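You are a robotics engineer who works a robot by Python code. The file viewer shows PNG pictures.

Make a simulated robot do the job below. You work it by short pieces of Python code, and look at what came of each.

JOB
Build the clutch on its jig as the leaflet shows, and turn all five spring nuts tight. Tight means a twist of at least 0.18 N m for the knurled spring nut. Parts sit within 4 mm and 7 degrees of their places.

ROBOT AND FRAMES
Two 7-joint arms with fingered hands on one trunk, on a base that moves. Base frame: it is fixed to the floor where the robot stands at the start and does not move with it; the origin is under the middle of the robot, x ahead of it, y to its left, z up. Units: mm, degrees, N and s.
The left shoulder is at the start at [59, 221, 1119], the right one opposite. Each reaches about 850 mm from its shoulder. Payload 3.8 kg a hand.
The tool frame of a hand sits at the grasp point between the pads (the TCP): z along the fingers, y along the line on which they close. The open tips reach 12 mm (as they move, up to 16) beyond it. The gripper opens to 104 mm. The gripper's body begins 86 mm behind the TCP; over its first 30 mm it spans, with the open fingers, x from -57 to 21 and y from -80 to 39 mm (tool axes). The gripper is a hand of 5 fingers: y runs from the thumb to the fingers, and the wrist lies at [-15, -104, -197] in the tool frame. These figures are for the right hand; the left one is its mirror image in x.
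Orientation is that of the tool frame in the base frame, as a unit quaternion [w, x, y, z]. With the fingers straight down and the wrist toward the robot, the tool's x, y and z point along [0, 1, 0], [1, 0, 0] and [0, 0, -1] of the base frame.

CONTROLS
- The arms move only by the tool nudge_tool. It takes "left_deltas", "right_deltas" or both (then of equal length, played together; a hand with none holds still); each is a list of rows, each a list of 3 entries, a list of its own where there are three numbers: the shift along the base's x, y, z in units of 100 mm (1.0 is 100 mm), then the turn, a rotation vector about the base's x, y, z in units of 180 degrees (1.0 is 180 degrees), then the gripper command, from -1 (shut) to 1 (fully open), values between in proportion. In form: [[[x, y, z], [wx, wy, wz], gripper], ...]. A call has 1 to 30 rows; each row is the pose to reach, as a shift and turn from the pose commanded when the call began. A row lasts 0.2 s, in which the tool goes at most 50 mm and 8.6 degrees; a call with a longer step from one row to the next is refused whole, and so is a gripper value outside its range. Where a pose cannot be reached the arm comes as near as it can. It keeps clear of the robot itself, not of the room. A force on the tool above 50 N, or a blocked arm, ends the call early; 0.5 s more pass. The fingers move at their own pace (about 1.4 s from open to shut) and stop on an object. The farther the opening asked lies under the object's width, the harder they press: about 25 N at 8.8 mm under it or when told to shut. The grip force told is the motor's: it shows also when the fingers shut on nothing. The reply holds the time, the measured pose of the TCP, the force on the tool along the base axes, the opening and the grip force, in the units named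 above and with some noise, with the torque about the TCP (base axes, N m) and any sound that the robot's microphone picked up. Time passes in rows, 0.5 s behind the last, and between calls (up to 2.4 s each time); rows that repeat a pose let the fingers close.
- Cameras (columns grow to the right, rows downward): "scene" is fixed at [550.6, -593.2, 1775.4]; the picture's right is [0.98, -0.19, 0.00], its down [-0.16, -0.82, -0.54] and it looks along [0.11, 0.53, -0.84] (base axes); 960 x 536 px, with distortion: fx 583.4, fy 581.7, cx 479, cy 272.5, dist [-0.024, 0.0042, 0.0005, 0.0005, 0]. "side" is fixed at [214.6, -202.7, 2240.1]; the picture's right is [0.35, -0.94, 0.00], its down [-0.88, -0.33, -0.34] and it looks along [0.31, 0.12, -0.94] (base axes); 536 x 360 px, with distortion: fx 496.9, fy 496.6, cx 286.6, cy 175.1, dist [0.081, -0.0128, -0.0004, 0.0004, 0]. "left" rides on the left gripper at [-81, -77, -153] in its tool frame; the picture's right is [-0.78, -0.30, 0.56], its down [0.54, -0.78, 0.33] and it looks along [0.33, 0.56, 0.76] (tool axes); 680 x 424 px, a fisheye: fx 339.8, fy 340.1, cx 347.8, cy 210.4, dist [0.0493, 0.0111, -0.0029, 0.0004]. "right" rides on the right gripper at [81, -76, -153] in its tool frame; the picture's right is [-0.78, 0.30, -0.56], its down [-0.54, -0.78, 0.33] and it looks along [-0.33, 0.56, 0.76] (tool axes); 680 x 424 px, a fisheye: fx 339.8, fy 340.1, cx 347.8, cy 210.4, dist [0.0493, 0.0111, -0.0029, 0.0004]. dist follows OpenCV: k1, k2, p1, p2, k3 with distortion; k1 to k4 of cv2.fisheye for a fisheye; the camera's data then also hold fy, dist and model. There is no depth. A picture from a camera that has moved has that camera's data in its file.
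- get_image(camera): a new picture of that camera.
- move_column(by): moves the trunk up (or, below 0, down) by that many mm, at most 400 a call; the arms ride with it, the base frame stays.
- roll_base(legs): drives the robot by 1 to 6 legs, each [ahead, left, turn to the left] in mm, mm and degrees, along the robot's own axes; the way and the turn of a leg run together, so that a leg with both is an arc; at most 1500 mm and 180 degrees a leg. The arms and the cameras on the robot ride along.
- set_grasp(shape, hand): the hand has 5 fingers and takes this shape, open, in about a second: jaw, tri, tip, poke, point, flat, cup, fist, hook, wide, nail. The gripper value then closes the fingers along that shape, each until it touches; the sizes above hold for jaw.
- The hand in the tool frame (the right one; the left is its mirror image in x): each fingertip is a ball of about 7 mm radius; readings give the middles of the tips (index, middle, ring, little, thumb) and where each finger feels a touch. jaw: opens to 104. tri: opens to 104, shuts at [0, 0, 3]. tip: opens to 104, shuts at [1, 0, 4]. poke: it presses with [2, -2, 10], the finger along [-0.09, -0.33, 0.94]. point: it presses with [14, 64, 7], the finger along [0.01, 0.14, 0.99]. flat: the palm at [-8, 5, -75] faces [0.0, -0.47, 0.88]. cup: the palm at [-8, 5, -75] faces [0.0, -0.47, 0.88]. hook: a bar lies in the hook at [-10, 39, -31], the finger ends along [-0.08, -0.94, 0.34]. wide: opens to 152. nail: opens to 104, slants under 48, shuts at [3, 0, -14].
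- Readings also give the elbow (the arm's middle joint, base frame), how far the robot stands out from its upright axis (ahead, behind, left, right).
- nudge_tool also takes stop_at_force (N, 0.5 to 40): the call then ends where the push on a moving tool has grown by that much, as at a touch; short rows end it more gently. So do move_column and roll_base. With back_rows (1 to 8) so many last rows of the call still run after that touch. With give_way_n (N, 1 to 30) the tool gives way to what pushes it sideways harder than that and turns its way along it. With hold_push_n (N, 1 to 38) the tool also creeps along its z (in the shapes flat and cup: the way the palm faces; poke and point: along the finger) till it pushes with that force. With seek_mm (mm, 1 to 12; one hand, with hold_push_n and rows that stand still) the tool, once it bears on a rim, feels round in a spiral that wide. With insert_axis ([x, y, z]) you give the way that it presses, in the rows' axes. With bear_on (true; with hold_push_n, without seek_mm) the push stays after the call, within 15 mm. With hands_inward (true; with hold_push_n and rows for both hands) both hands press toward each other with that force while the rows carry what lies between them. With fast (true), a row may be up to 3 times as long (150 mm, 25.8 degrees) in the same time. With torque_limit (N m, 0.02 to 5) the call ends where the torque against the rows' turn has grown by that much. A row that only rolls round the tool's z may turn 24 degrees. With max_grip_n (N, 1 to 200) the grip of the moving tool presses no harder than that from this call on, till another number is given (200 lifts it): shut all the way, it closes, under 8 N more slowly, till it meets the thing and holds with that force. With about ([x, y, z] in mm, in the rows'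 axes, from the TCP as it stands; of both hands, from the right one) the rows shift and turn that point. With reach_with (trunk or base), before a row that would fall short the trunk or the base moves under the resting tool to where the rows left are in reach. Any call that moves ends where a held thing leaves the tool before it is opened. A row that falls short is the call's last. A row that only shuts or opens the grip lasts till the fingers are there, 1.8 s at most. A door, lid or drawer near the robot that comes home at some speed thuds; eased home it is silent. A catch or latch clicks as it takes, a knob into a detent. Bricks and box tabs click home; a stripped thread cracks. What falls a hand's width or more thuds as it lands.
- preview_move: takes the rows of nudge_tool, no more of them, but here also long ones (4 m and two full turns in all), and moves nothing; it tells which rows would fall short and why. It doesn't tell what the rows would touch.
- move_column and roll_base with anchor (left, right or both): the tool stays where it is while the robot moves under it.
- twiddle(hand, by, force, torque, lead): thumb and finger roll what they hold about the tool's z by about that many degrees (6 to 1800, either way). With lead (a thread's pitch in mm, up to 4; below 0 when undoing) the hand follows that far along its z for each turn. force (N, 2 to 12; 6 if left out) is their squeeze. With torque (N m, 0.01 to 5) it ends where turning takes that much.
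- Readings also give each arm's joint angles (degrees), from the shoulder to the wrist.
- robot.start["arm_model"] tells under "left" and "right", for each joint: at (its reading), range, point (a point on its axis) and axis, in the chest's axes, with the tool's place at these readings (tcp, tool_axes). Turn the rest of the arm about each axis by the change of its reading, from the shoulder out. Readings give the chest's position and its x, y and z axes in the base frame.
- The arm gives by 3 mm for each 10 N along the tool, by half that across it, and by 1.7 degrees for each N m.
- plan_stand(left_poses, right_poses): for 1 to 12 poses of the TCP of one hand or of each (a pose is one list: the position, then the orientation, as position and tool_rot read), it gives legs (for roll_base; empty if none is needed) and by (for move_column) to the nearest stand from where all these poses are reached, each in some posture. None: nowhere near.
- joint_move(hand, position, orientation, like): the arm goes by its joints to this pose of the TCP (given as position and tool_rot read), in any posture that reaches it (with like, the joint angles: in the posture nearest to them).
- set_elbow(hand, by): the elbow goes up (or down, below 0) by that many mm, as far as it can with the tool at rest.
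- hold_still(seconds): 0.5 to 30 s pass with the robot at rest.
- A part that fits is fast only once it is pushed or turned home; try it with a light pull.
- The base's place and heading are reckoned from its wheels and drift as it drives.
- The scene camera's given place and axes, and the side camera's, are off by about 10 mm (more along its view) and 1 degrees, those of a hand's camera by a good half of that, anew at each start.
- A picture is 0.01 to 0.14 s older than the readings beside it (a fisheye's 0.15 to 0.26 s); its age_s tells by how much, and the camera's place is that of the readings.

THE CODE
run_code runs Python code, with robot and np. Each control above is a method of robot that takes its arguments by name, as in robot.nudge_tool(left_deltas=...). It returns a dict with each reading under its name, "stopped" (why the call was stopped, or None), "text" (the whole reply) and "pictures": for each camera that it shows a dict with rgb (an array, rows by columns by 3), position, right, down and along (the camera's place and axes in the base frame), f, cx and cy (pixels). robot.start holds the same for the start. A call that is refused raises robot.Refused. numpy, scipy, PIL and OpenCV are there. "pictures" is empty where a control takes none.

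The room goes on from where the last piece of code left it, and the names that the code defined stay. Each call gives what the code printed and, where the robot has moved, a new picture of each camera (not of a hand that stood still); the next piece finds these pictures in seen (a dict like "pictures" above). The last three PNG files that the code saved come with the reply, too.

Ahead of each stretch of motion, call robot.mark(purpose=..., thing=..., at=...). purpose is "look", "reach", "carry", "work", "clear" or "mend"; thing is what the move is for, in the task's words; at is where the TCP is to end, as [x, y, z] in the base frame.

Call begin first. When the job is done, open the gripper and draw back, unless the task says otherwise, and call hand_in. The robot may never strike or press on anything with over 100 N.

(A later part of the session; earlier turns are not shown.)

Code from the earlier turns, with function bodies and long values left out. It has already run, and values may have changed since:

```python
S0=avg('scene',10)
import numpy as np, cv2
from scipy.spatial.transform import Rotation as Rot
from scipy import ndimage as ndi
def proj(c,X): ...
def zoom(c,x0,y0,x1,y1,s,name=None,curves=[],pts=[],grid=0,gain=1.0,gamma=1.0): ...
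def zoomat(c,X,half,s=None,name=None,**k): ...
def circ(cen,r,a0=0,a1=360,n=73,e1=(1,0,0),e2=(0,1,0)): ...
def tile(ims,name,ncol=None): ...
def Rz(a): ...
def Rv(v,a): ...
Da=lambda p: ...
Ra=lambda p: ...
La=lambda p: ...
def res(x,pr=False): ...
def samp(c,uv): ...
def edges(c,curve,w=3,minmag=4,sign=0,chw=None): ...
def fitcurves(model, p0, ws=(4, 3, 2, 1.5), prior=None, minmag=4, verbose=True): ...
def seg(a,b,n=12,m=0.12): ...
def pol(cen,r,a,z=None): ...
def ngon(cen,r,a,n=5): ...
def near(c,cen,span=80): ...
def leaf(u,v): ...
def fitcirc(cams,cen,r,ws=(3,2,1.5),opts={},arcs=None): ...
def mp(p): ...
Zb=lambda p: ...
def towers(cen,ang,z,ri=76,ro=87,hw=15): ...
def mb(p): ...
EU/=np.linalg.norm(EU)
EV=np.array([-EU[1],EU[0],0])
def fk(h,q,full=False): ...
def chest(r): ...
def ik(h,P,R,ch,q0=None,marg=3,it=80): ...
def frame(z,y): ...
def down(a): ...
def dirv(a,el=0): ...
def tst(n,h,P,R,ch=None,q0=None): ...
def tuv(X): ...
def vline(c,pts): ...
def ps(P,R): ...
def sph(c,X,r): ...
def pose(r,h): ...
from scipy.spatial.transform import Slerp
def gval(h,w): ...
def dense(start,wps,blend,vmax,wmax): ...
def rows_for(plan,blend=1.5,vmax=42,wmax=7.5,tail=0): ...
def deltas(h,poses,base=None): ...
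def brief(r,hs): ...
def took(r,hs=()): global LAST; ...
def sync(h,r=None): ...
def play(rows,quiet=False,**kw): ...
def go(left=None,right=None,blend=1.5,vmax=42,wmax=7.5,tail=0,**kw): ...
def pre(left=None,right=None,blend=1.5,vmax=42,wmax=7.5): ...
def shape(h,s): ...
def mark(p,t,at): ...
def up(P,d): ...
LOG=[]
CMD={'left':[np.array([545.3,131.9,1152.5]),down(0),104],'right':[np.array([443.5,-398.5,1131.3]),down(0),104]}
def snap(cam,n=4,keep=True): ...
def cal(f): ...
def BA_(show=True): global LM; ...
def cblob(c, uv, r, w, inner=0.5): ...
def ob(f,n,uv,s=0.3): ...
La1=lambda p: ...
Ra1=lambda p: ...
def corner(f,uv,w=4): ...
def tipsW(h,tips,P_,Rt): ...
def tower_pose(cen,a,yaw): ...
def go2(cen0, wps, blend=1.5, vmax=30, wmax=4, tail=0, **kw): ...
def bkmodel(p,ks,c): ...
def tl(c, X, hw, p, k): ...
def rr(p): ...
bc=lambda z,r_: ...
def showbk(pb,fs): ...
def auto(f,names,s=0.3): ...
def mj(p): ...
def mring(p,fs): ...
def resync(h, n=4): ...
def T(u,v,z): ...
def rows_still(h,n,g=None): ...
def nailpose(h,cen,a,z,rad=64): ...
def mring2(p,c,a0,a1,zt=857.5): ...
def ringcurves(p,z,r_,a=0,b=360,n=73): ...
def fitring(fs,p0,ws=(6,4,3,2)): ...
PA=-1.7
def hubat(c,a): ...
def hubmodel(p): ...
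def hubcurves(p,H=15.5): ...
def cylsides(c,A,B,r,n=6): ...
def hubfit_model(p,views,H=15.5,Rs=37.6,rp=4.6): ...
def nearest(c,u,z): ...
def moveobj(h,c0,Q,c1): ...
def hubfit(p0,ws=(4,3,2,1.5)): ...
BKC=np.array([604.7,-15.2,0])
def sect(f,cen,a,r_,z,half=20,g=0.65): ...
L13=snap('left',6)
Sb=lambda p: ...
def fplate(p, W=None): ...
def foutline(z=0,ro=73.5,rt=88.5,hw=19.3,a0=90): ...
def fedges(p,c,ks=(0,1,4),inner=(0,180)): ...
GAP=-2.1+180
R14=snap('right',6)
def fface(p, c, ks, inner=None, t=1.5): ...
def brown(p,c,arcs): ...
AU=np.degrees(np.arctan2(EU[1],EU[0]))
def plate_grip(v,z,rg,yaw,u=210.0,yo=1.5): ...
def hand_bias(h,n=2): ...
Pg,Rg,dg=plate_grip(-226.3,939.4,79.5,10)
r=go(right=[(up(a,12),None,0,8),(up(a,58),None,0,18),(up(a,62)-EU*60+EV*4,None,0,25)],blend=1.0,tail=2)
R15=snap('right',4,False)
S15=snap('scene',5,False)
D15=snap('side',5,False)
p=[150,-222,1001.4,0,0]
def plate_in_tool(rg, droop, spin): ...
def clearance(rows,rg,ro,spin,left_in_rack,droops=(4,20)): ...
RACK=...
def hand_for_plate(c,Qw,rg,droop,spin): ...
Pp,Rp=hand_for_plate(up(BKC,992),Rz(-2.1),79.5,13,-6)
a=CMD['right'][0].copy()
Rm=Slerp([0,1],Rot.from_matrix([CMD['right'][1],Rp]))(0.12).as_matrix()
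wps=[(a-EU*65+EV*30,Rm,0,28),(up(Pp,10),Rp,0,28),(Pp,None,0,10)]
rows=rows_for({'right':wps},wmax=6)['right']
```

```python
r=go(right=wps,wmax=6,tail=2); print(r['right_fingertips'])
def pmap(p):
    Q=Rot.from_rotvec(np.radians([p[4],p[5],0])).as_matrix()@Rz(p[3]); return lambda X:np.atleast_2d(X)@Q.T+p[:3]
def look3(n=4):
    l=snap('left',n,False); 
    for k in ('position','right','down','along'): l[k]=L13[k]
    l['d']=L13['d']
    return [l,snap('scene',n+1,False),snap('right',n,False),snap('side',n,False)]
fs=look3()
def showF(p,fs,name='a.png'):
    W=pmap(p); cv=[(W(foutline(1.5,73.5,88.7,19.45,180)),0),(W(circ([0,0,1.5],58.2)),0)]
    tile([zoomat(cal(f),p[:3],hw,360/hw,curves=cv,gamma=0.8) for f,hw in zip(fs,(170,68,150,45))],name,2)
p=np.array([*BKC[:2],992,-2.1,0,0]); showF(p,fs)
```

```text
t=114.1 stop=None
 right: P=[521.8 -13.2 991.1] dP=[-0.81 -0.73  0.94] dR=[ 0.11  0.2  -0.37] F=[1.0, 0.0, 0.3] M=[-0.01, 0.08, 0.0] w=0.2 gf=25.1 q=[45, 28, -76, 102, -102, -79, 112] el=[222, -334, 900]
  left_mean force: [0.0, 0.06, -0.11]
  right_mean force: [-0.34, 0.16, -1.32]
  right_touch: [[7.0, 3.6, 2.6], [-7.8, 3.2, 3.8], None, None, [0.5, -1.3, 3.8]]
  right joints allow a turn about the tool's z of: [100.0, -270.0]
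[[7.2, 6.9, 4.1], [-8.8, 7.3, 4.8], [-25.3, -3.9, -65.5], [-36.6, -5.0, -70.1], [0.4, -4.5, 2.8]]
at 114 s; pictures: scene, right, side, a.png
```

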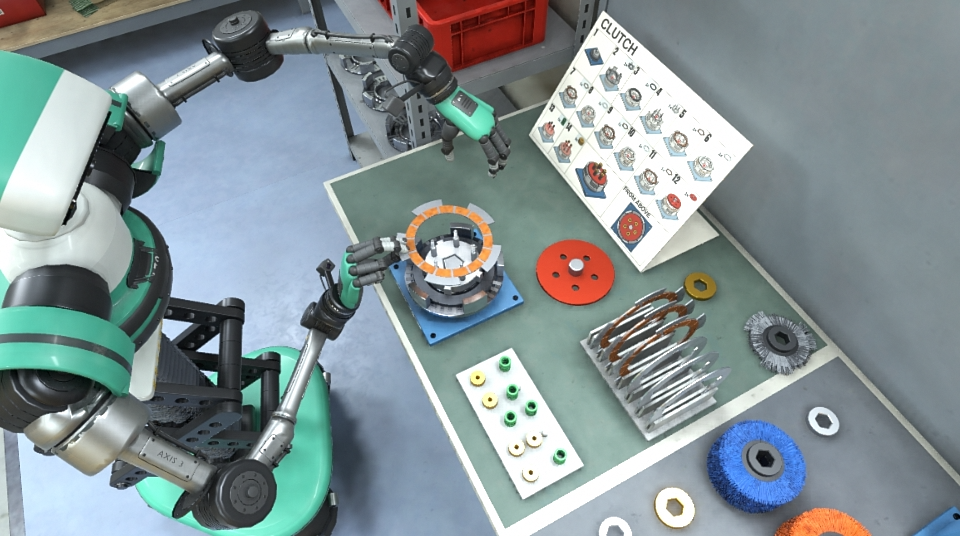

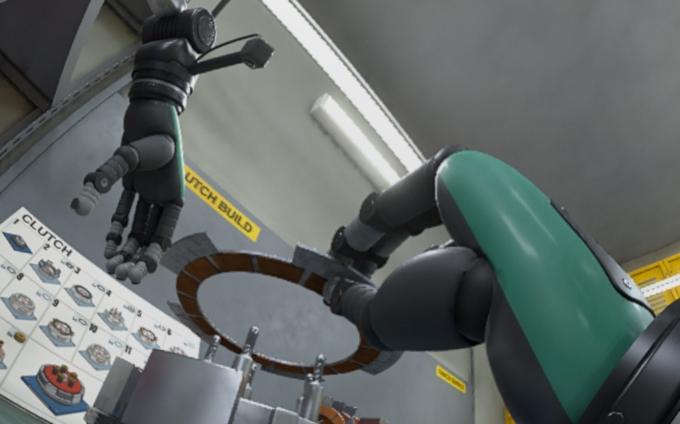

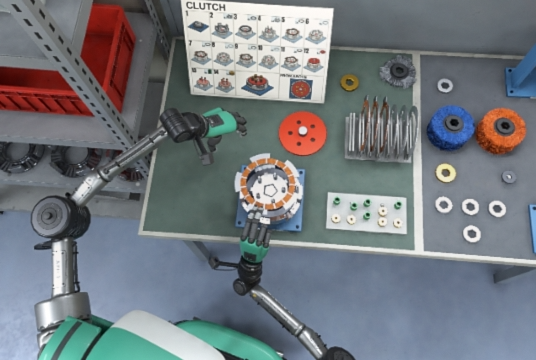

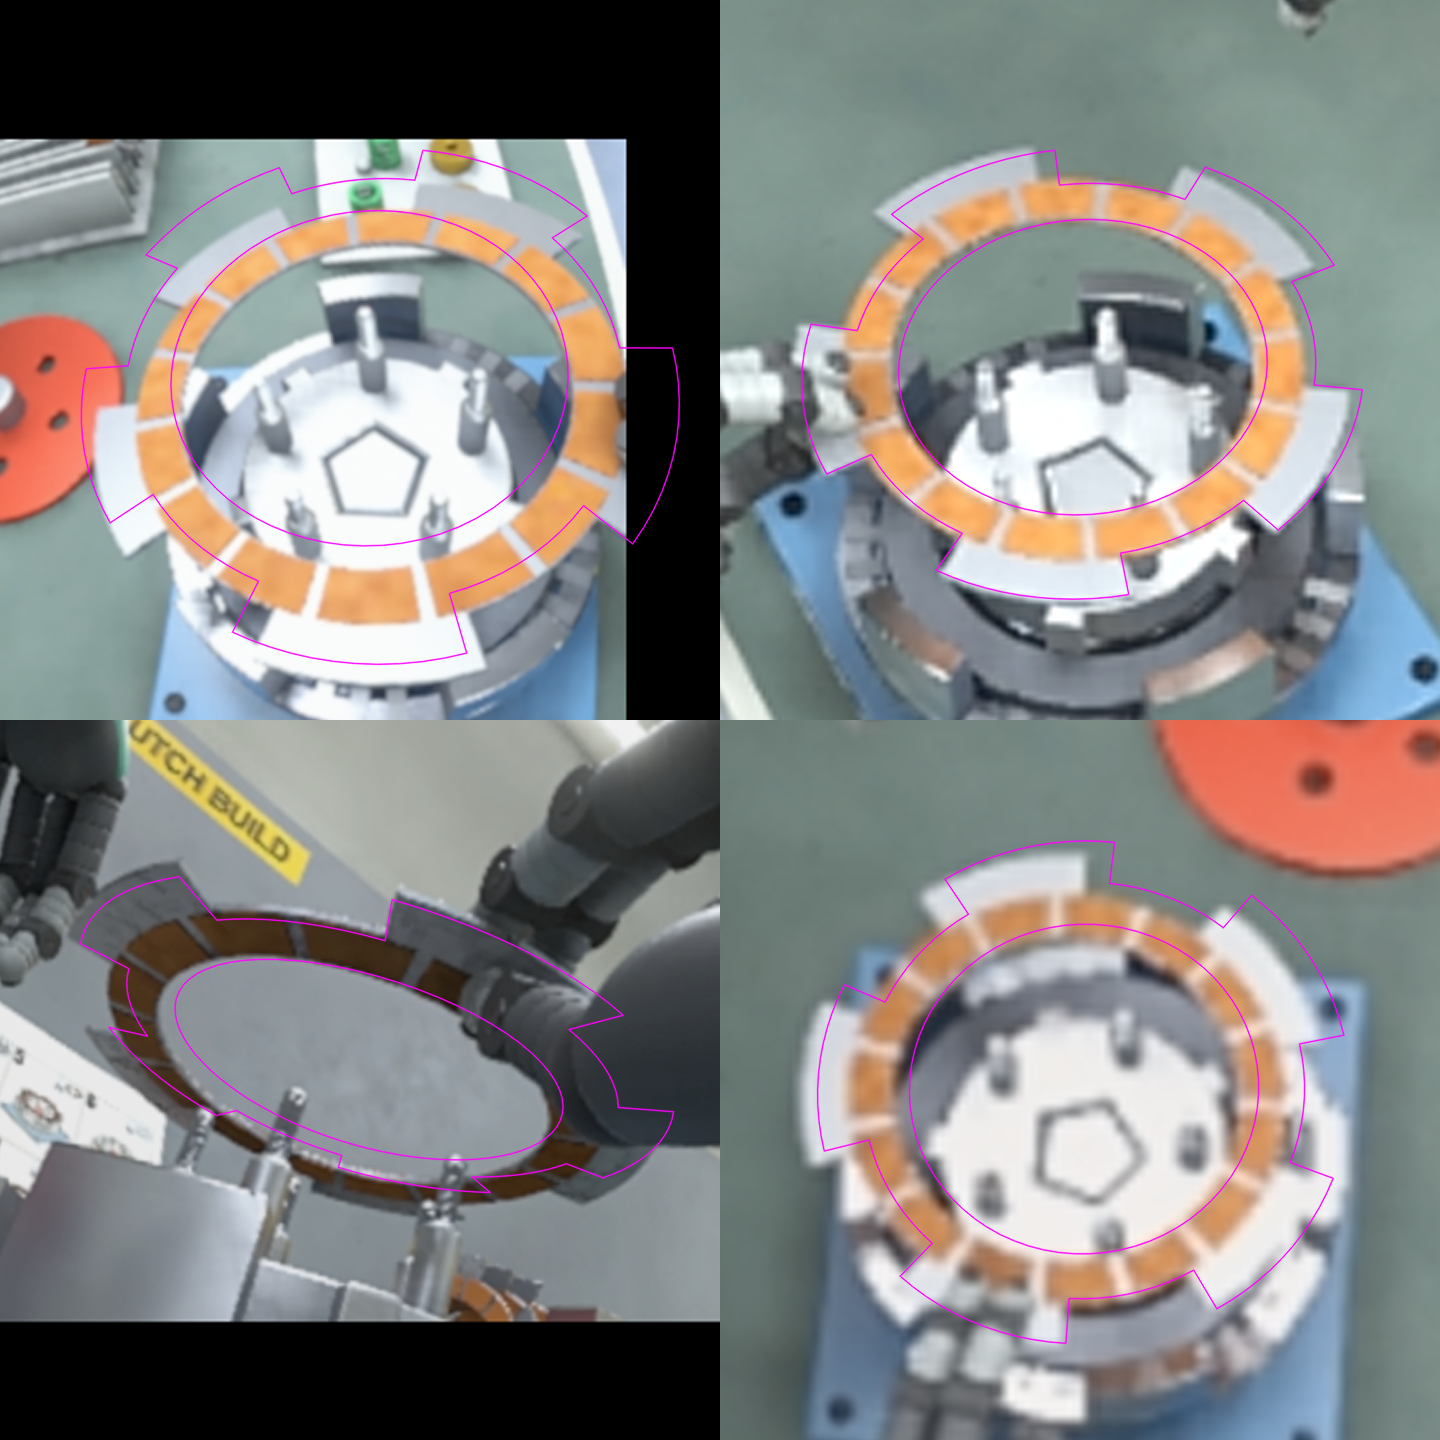

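```python
from scipy.optimize import minimize
def orange(c,s):
    key='_o%g'%s
    if key not in c:
        g=c['rgb'].astype(np.float32); m=np.clip(((g[...,0]-g[...,2])/(g.sum(2)+30)-0.08)/0.12,0,1)*(g[...,1]>0.33*g[...,0])*(g[...,1]<0.8*g[...,0]); c[key]=cv2.GaussianBlur(m.astype(np.float32),(0,0),s)
    return c[key]
def coarseF(cs_,p0):
    band=np.concatenate([circ([0,0,0],r_,n=60) for r_ in (61,66,71)]); p=np.array(p0,float)
    for sc in (3,1):
        def cost(x):
            q=p.copy(); q[[0,1,2,4,5]]=x; X=pmap(q)(band); t=0
            for c,s in zip(cs_,(3,1.2,3,1)):
                uv=proj(c,X); t-=ndi.map_coordinates(orange(c,s*sc),[uv[:,1],uv[:,0]],order=1,mode='constant').mean()
            return t
        x0=p[[0,1,2,4,5]]; s=minimize(cost,x0,method='Nelder-Mead',options=dict(initial_simplex=np.r_[[x0],x0+np.diag([4,4,4,3,3])],xatol=0.05,fatol=1e-5,maxfev=1500)); p[[0,1,2,4,5]]=s.x
    # spin by scanning the lug sides
    best=[]
    for a in np.arange(-12,12,0.5):
        q=p.copy(); q[3]+=a; t=0
        for c in cs_:
            for k in range(1,5):
                for s in (-1,1):
                    A=pmap(q)(seg(pol([0,0,0],77,180+72*k+s*(19.45-1)),pol([0,0,0],87,180+72*k+s*(19.45-1)),5,0)); B=pmap(q)(seg(pol([0,0,0],77,180+72*k+s*(19.45+1)),pol([0,0,0],87,180+72*k+s*(19.45+1)),5,0))
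                    t+=min(60,np.linalg.norm(samp(c,proj(c,A))-samp(c,proj(c,B)),axis=1).mean())
        best.append((t,a))
    p[3]+=max(best)[1]; return p
def fitF(fs,p0,use=(0,1,2,3),ks=(1,2,3,4),coarse=True):
    cs_=[cal(f) for f in fs]; p=coarseF(cs_,p0) if coarse else np.array(p0,float)
    def m(p):
        W=pmap(p); o=[]
        for i in use:
            c=cs_[i]; z=1.5*np.sign((c['position']-p[:3])@(W([0,0,1])-W([0,0,0]))[0]); g={'chw':[0.5,0,-0.5]}
            for k in ks:
                a=180+72*k; o.append((c,W(circ([0,0,z],73.4,a-17,a+17,10)),g)); o.append((c,W(circ([0,0,0],88.7,a-17,a+17,10))))
                for s in (-1,1): o.append((c,W(seg(pol([0,0,0],76,a+s*19.45),pol([0,0,0],87.5,a+s*19.45),6,0.1))))
            a,b=near(c,p[:3],70); o.append((c,W(circ([0,0,z],58.3,a-p[3],b-p[3],24)),g))
        return o
    return fitcurves(m,p,(3,2,1.5))
pF=fitF(fs,p); showF(pF,fs)
def intool(p):
    P_,Rt=CMD['right'][:2]; Q=Rot.from_rotvec(np.radians([p[4],p[5],0])).as_matrix()@Rz(p[3]); B=np.array([[0,1,0],[0,0,1],[1,0,0]],float)
    return Rt.T@(p[:3]-P_),Rot.from_matrix(B.T@Rt.T@Q).as_euler('XYZ',degrees=True)
print(intool(pF))
# the hub and basket as they sit
cl=cal(L13); S13=cal(fs[1])
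hubS=fitcurves(lambda p:hubfit_model([p[0],p[1],907.3,p[2],0,0],[(cl,range(5),(),None)],14.9,38,5.29)+[(cl,circ([p[0],p[1],921.5],50,p[2]+72*k-25,p[2]+72*k+25,10)) for k in range(5)],[604.4,-14,PA],(3,2,1.5))
bkS=fitcurves(lambda p:[(cl,t) for t in towers(p[:2],p[2],926,77.75,89.7,14.37)],[605,-14.8,-2.1],(3,2,1.5))
```

```text
fit [601.97 -10.58 986.65   0.66   2.52   3.52] n 568 med 0.27 inl 0.82
(array([ -3.51, -21.25,  76.49]), array([ 2.87, 16.33, -3.96]))
fit [604.62 -14.08  -1.73] n 108 med 0.29 inl 0.85
fit [605.01 -14.83  -2.13] n 135 med 0.34 inl 0.69
at 114 s; pictures: a.png
```

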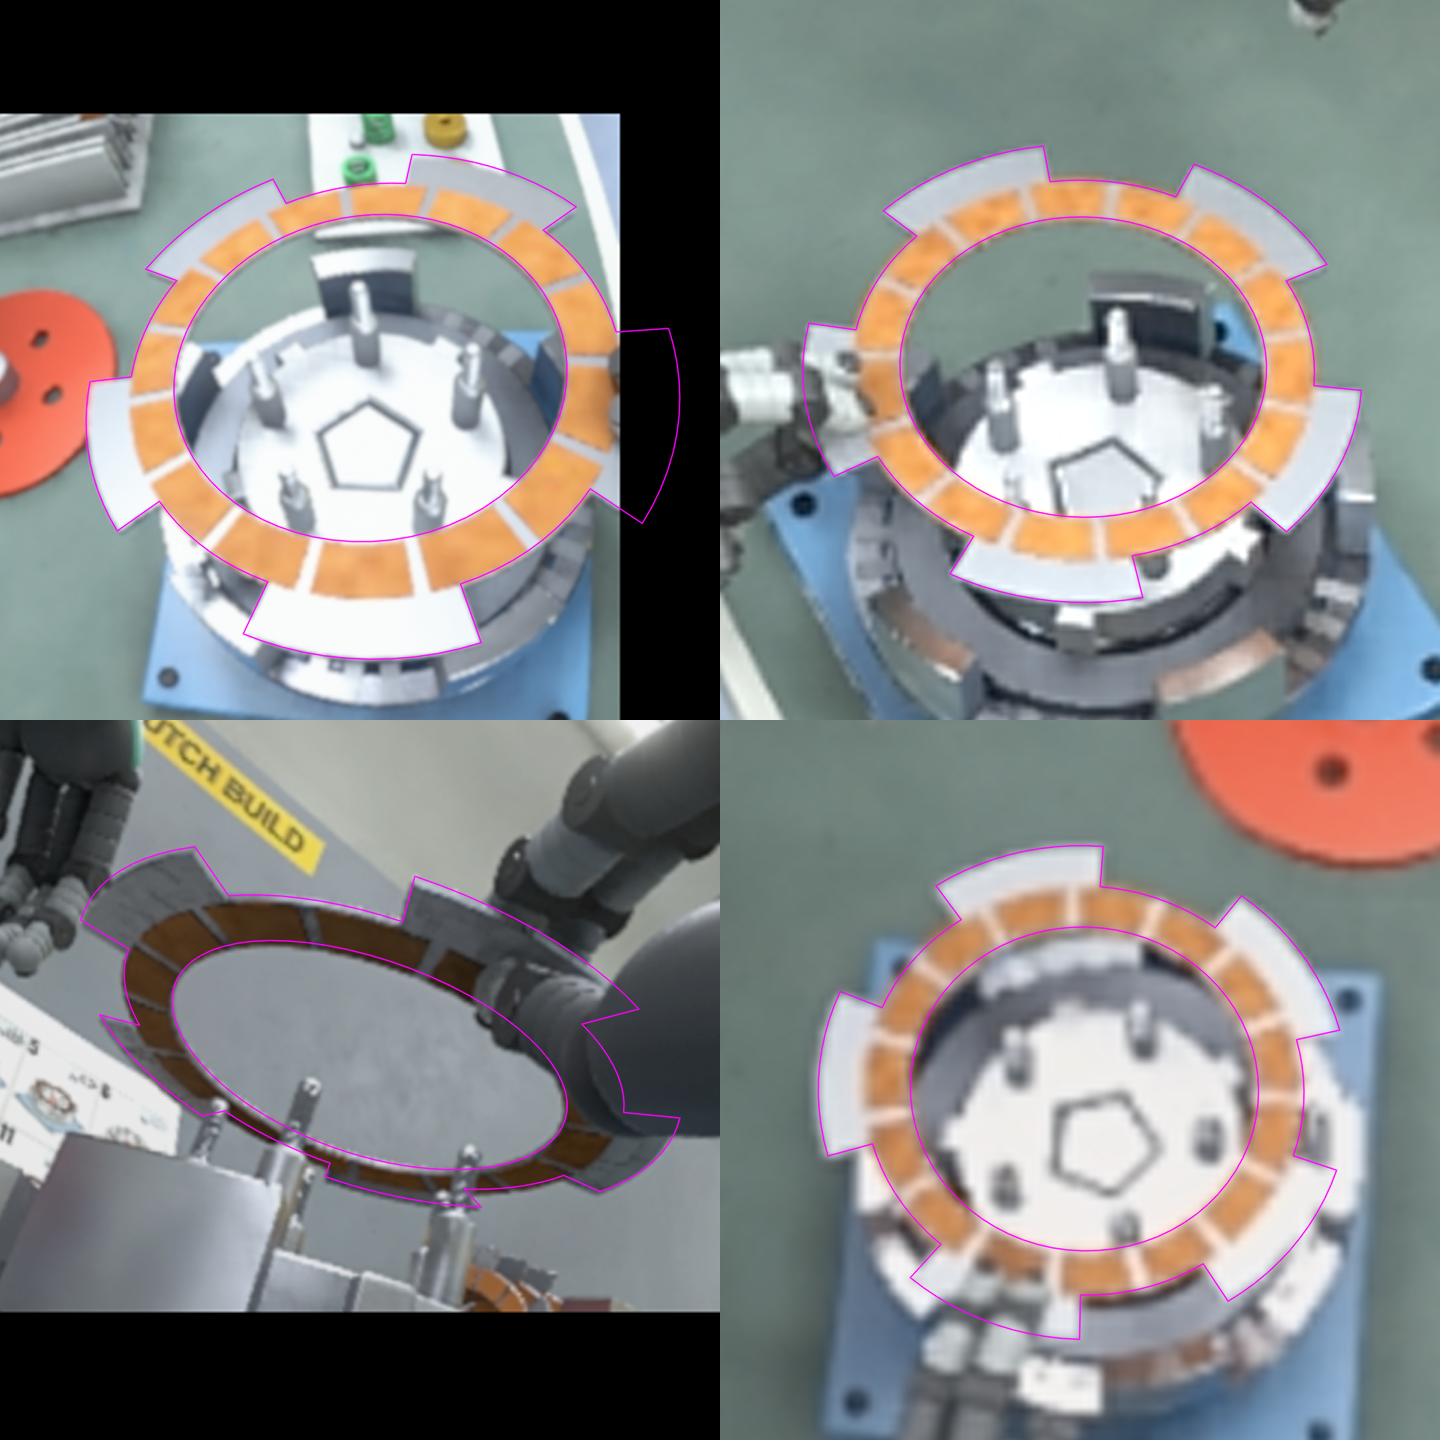

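```python
BKC=np.array([605.0,-14.7,0]); BA=-2.1; HC=np.array([604.6,-14.1,0]); HA=-1.7
def Qof(p): return Rot.from_rotvec(np.radians([p[4],p[5],0])).as_matrix()@Rz(p[3])
def Qtarget(yaw,tilt): return Rz(yaw)@Rv([0,1,0],tilt)
Pa,Ra_=moveobj('right',pF[:3],Qtarget(BA,7)@Qof(pF).T,up(BKC,941))
r=go(right=[(up(Pa,18),Ra_,0,14),(Pa,None,0,10)],blend=1,wmax=3,tail=2)
fs=look3(); pF=fitF(fs,[*BKC[:2],941,BA,0,7],coarse=False); showF(pF,fs); print(intool(pF))
```

```text
t=116.3 stop=None
 right: P=[526.2 -12.  952.3] dP=[0.19 0.73 2.91] dR=[ 0.25  0.37 -0.34] F=[-0.6, -0.7, -0.4] M=[0.01, 0.1, 0.05] w=0.2 gf=25.2 q=[43, 27, -77, 98, -102, -79, 111] el=[213, -326, 890]
  left_mean force: [-0.08, 0.08, 0.27]
  right_mean force: [0.16, -0.21, -0.95]
  right_touch: [[10.1, 3.2, 3.5], [-8.3, 2.5, 3.4], None, None, [0.9, -0.7, 4.2]]
  right joints allow a turn about the tool's z of: [100.0, -260.0]
fit [605.69 -13.14 939.47  -1.68  -2.33   9.09] n 481 med 0.27 inl 0.81
(array([ -1.9 , -22.82,  76.97]), array([ 0.23, 18.49, -2.92]))
at 116 s; pictures: scene, right, side, a.png
```

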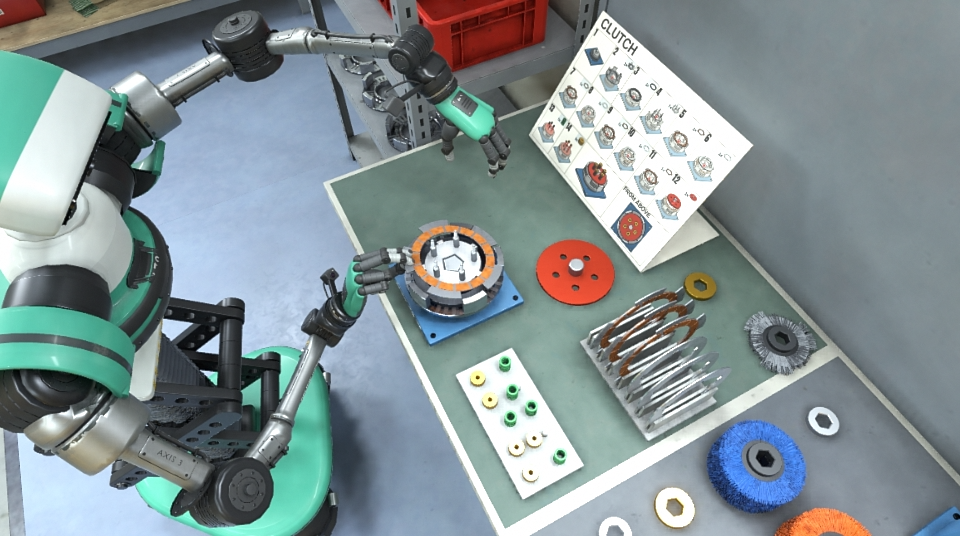

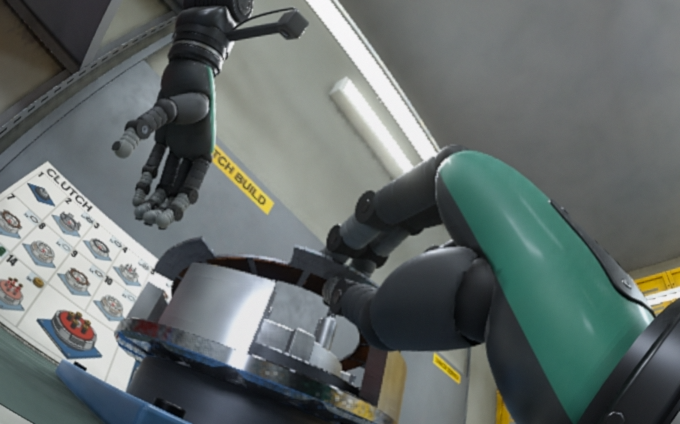

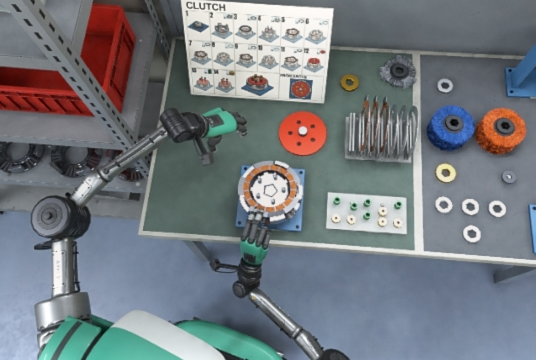

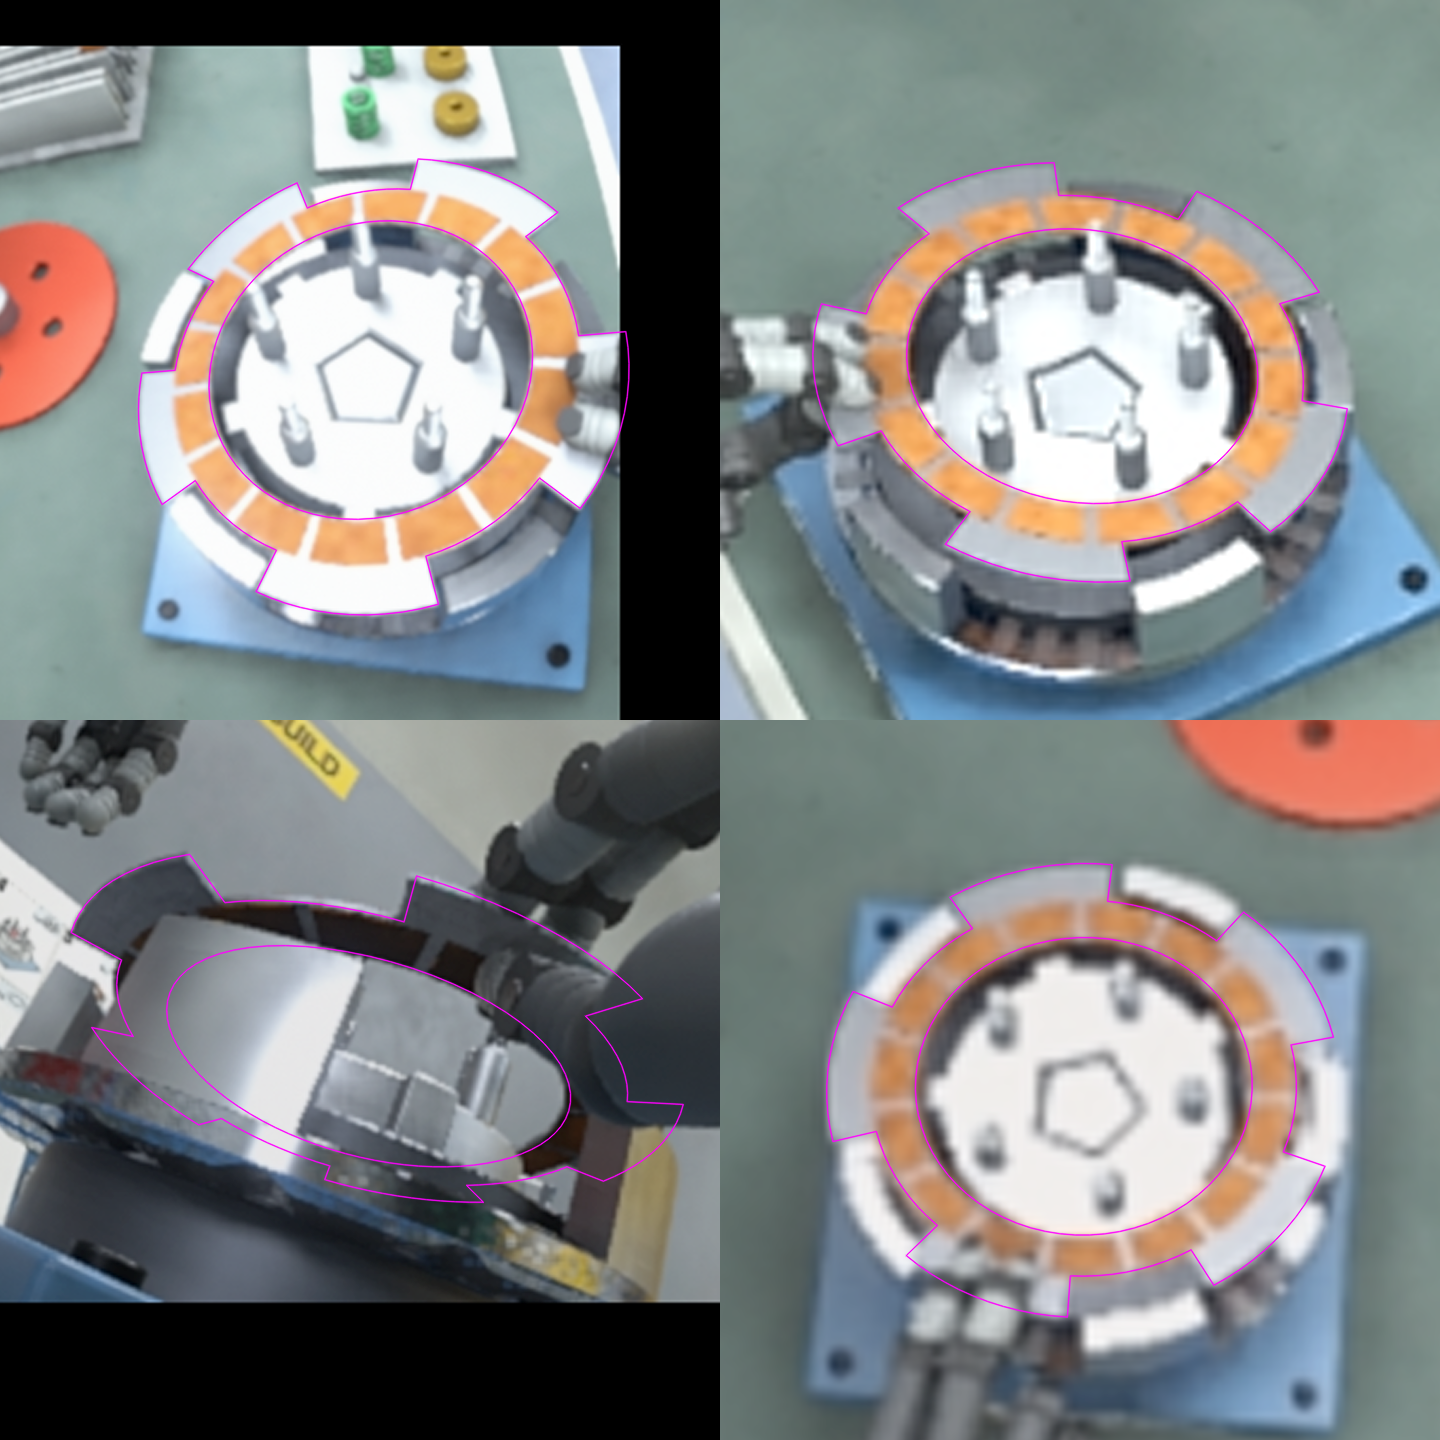

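```python
Pa,Ra_=moveobj('right',pF[:3],Qtarget(BA,8.5)@Rv([1,0,0],-0.5)@Qof(pF).T,up(BKC,937))
r=go(right=[(Pa,Ra_,0,4),(up(Pa,-31),None,0,4.5)],blend=0.3,wmax=2,stop_at_force=3); print(r['right_fingertips'],Pa)
fs=look3(); pF=fitF(fs,[*BKC[:2],912,BA,0,7],use=(0,1,3)); showF(pF,fs); print(intool(pF))
```

```text
t=118.9 stop=stopped in row 9 (right hand): the force on the tool changed by as much as was asked; the commanded pose now lies on the row's line, as far along as the tool got
 right: P=[525.  -12.2 920.7] dP=[-0.22  1.69  5.57] dR=[ 0.06  0.4  -0.21] F=[-0.3, 0.4, 0.3] M=[-0.03, 0.05, 0.0] w=0.2 gf=25.0 q=[42, 24, -79, 91, -104, -84, 116] el=[211, -312, 881]
  right_touch: [[5.9, 3.8, 2.7], [-8.4, 3.2, 2.9], None, None, [-1.4, -0.4, 3.9]]
  right joints allow a turn about the tool's z of: [80.0, -260.0]
  stopped in row 9 (right hand): the force on the tool changed by as much as was asked; the commanded pose now lies on the row's line, as far along as the tool got
[[4.8, 8.1, 4.4], [-7.6, 6.7, 4.2], [-25.3, -3.9, -65.5], [-36.6, -5.0, -70.1], [0.4, -4.5, 2.8]] [525.22 -13.89 946.13]
fit [603.81 -13.5  913.66  -2.15   2.88   4.35] n 434 med 0.22 inl 0.91
(array([ -2.12, -20.06,  76.52]), array([ 3.25, 13.88, -3.42]))
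at 119 s; pictures: scene, right, side, a.png
```

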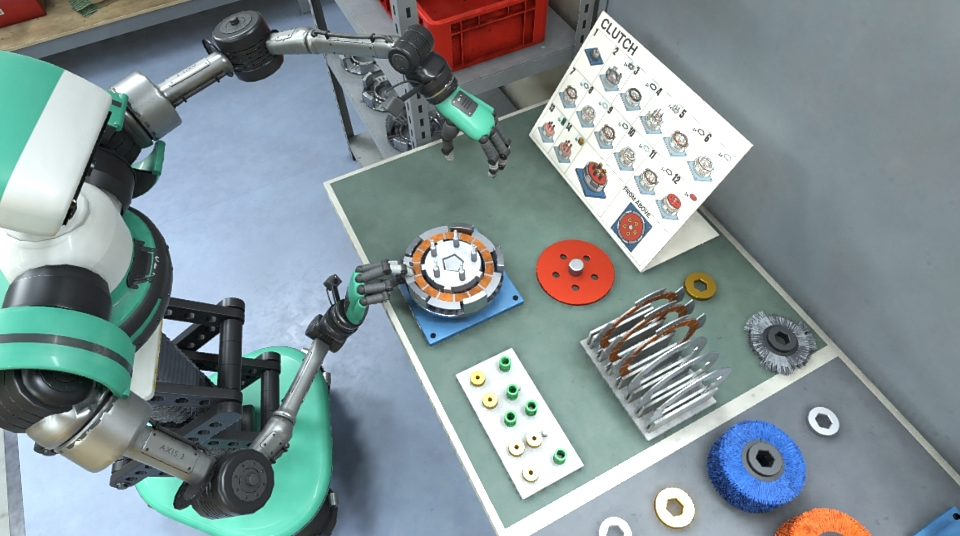

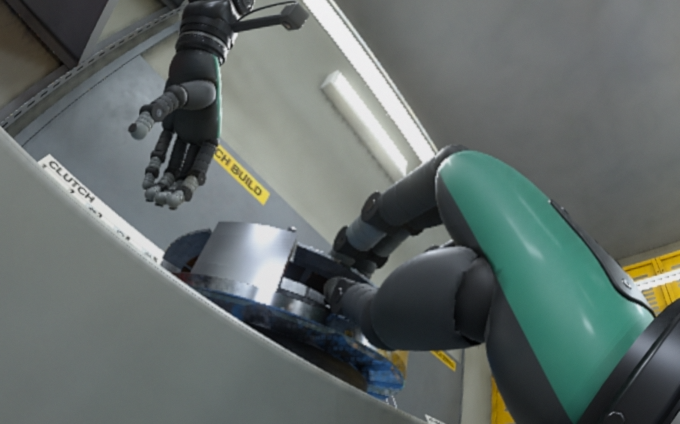

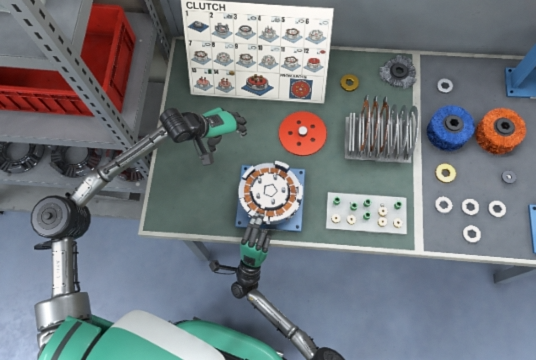

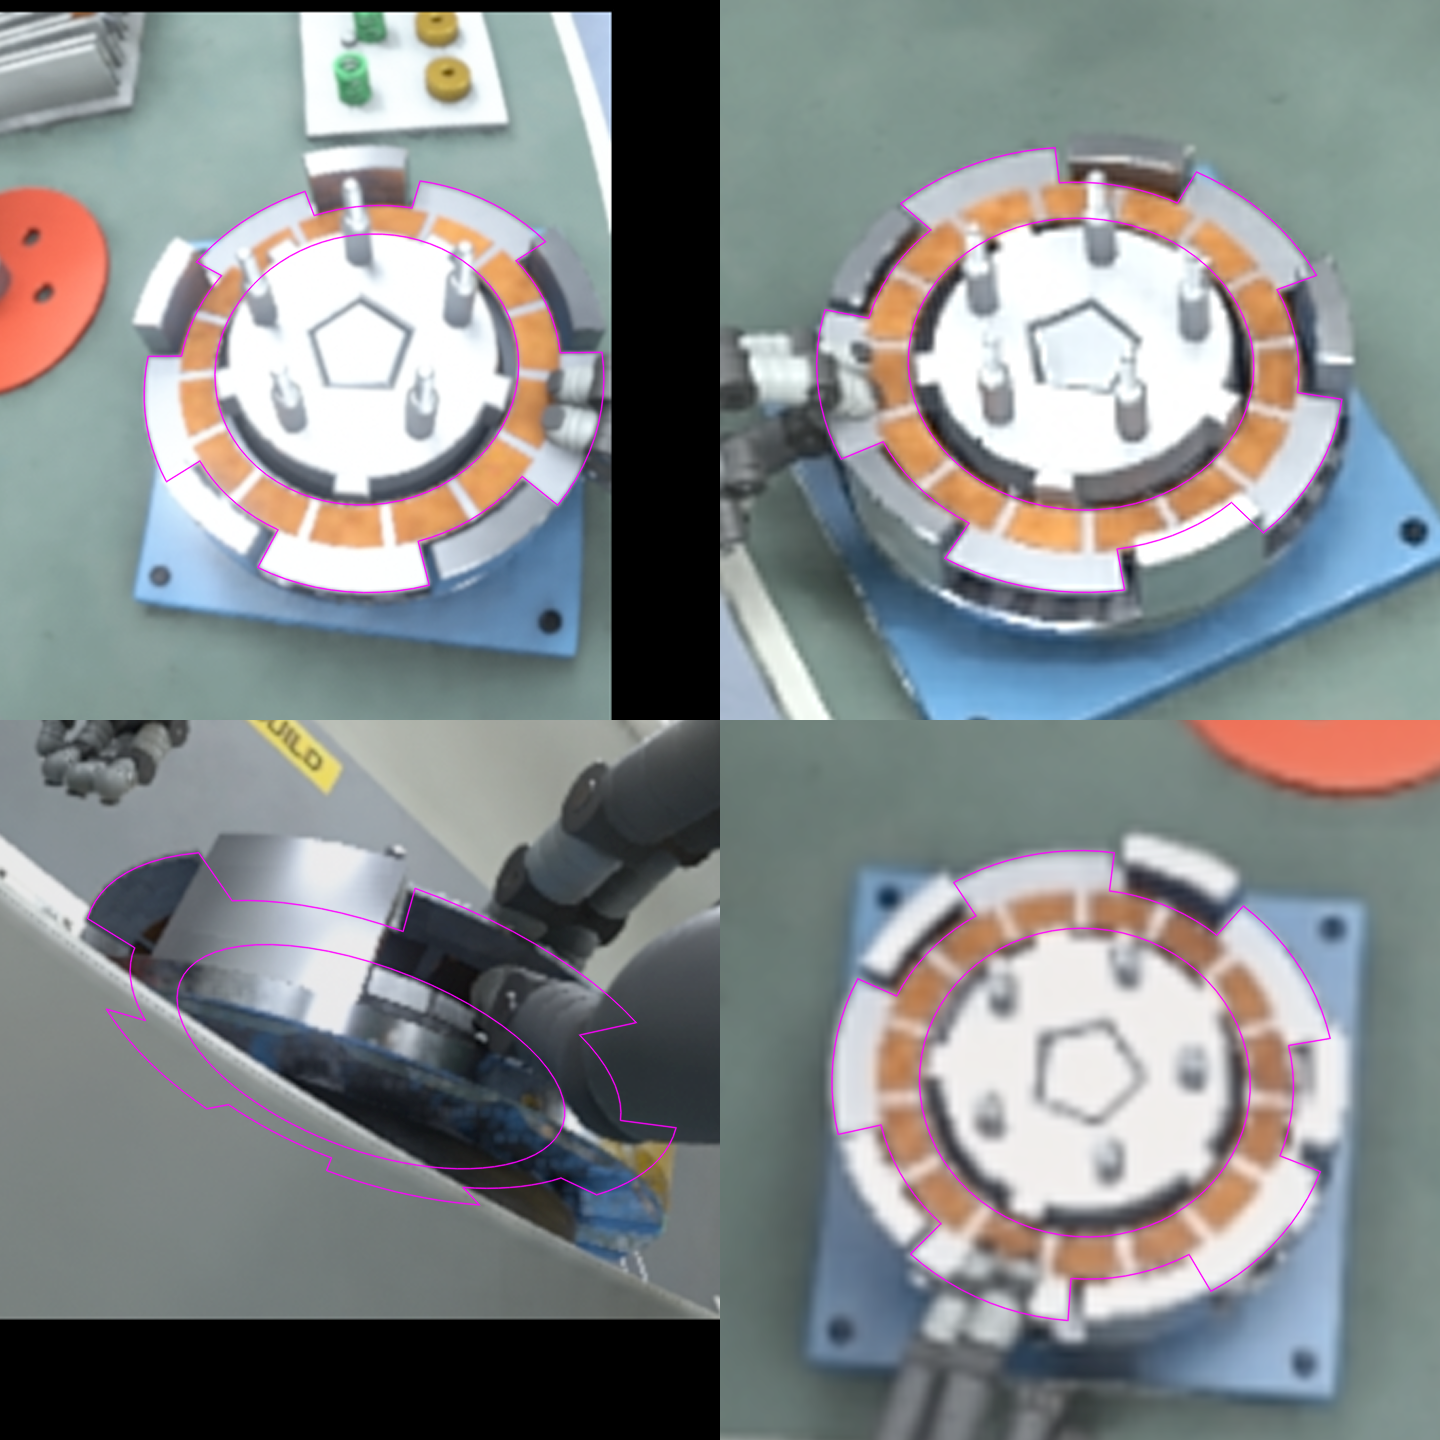

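```python
def release_plate(name,rise=4,out=32):
    a=CMD['right'][0].copy(); d=dirv(BA)
    mark('clear',name,a-d*out)
    go(right=[(up(a,rise),None,10)],blend=0.1,tail=1,quiet=True)
    return go(right=[(up(a,rise)-d*out,None,10,7)],blend=0.5,quiet=True)
def to_rack(name,v,z,rg,yaw,yo,w):
    Pg,Rg,dg=plate_grip(v,z,rg,yaw,yo=yo); a=CMD['right'][0].copy()
    Rm=Slerp([0,1],Rot.from_matrix([CMD['right'][1],Rg]))(0.25).as_matrix()
    wps=[(up(a,55)-dirv(BA)*15-EV*35,Rm,w),(T(10,v+15,1005),Rg,w),(Pg-dg*45,None,w,28),(Pg-dg*24,None,w,10)]
    rows=rows_for({'right':wps})['right']; cl=clearance(rows,0,1,0,[],(0,)); print(len(rows),cl)
    mark('reach',name,Pg); return wps
release_plate('first friction plate')
wps=to_rack('first steel plate',-394.5,931,65,-8,-1.5,10)
r=go(right=wps,tail=1)
fs=look3(); pF1=fitF(fs,[*BKC[:2],904.5,BA,0,0],use=(0,1,3),ks=range(5),coarse=False); showF(pF1,fs)
```

```text
21 {'studs': 60.5, 'towers': 15.6, 'low': 931.5, 'cam': 85.3, 'wrist': 148.6, 'flange': 115.5, 'thumb': 30.6, 'hand': 91.0}
t=126.0 stop=None
 right: P=[ 834.1 -359.6  956.8] dP=[-0.69 -0.22 -2.56] dR=[ 0.03 -0.12 -0.15] F=[0.9, 0.8, -0.6] M=[-0.02, 0.0, -0.01] w=11.3 gf=0.0 q=[67, 32, -38, 54, 6, -29, 126] el=[289, -361, 991]
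  right joints allow a turn about the tool's z of: [60.0, -30.0]
fit [606.6  -13.42 906.35  -1.52  -0.04  -0.04] n 523 med 0.2 inl 0.87
at 126 s; pictures: scene, right, side, a.png
```

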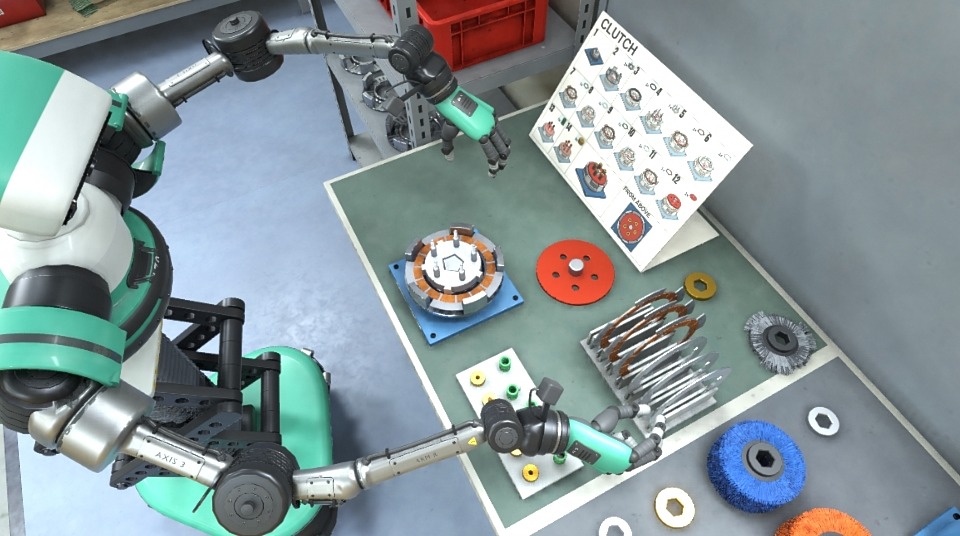

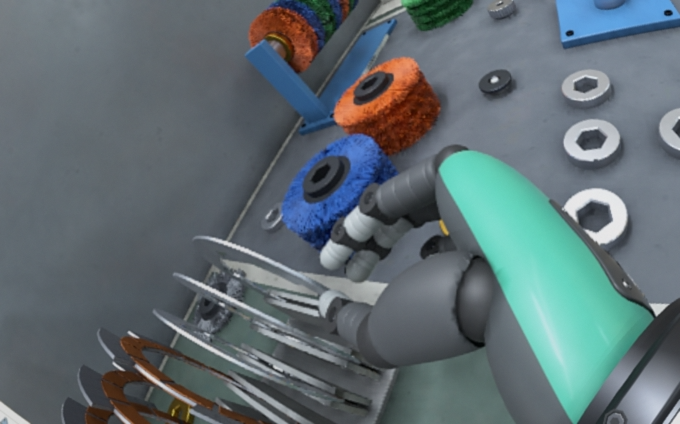

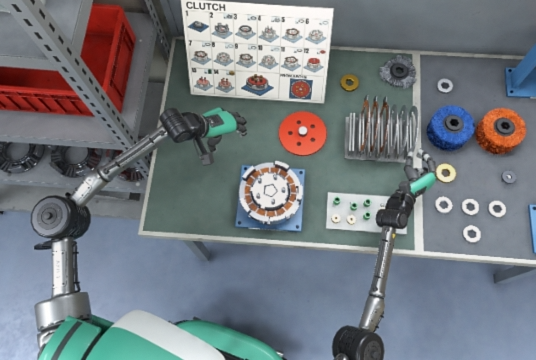

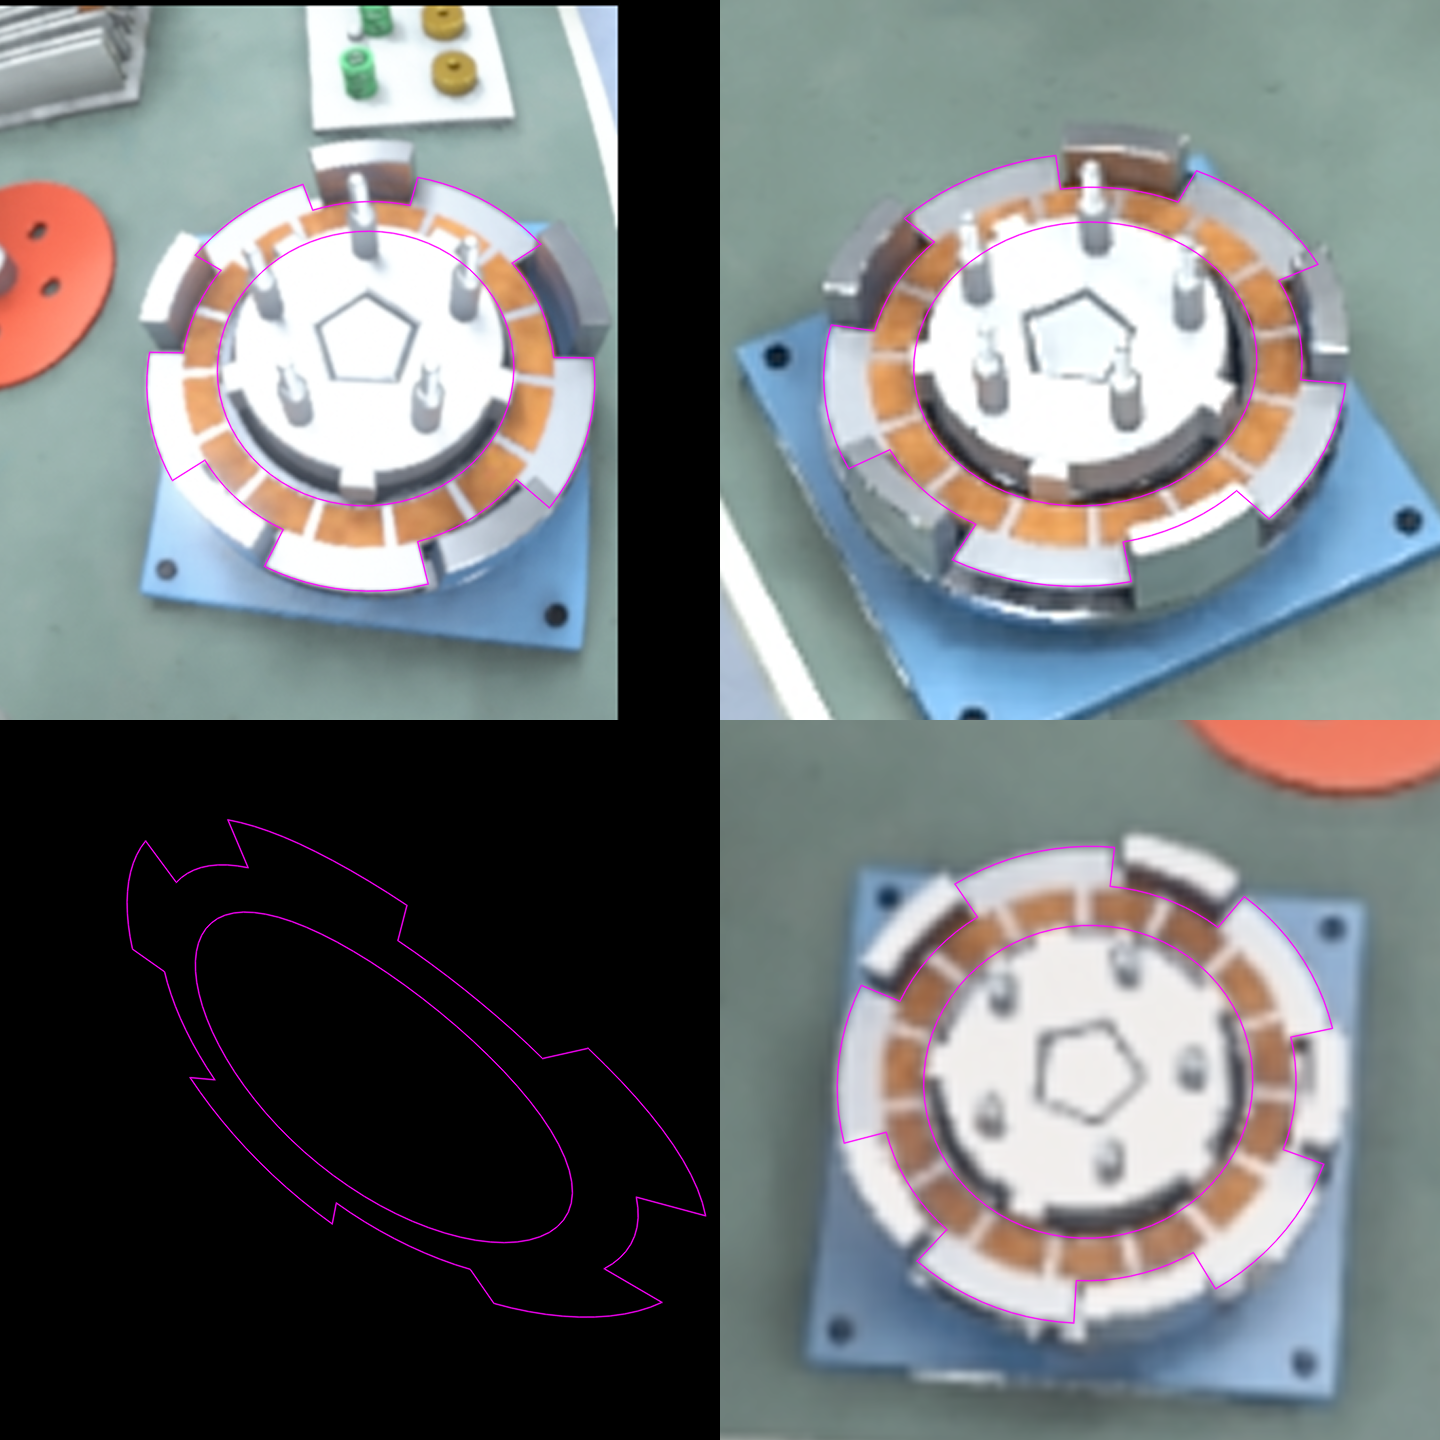

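```python
Rk=fs[2]; ck=cal(Rk); cS=cal(S0); c14=cal(R14)
SP=[]
for k in (4,5,6):
    def m(p):
        W=fplate([p[0],p[1],p[2],0,p[3]]); o=[]
        for c,a,b,sg in ((cS,20,75,1),(cS,100,160,1),(c14,75,130,-1),(ck,50,130,-1)):
            o+=[(c,W(circ([0,0,1.0],73.6,a,b,14)),{}),(c,W(circ([0,0,-1.0],73.6,a,b,14)),{})][:(1 if sg<0 else 2)][-1:]
        return o
    SP.append(fitcurves(m,[210,-226.4-28*k,931,0],(3,2,1.5),prior=[3,2,2,1.5]))
cv=[(fplate([p[0],p[1],p[2],0,p[3]])(circ([0,0,0],73.6)),0) for p in SP]+[(fplate([p[0],p[1],p[2],0,p[3]])(circ([0,0,0],51.5)),1) for p in SP[2:]]
tile([zoom(ck,130,210,400,424,3.4,curves=cv,gamma=0.8),zoom(cS,620,325,740,440,6,curves=cv,gamma=0.8),zoom(c14,250,85,420,200,5.4,curves=cv,gamma=0.8)],'a.png',2)
print(hand_bias('right',1))
```

```text
fit [ 208.25 -335.92  929.67    1.23] n 53 med 0.2 inl 0.66
fit [ 206.87 -366.74  930.48    0.46] n 55 med 0.22 inl 0.78
fit [ 206.93 -393.89  931.1     0.7 ] n 52 med 0.46 inl 0.58
[-0.69 -0.22 -2.56]
at 126 s; pictures: a.png
```

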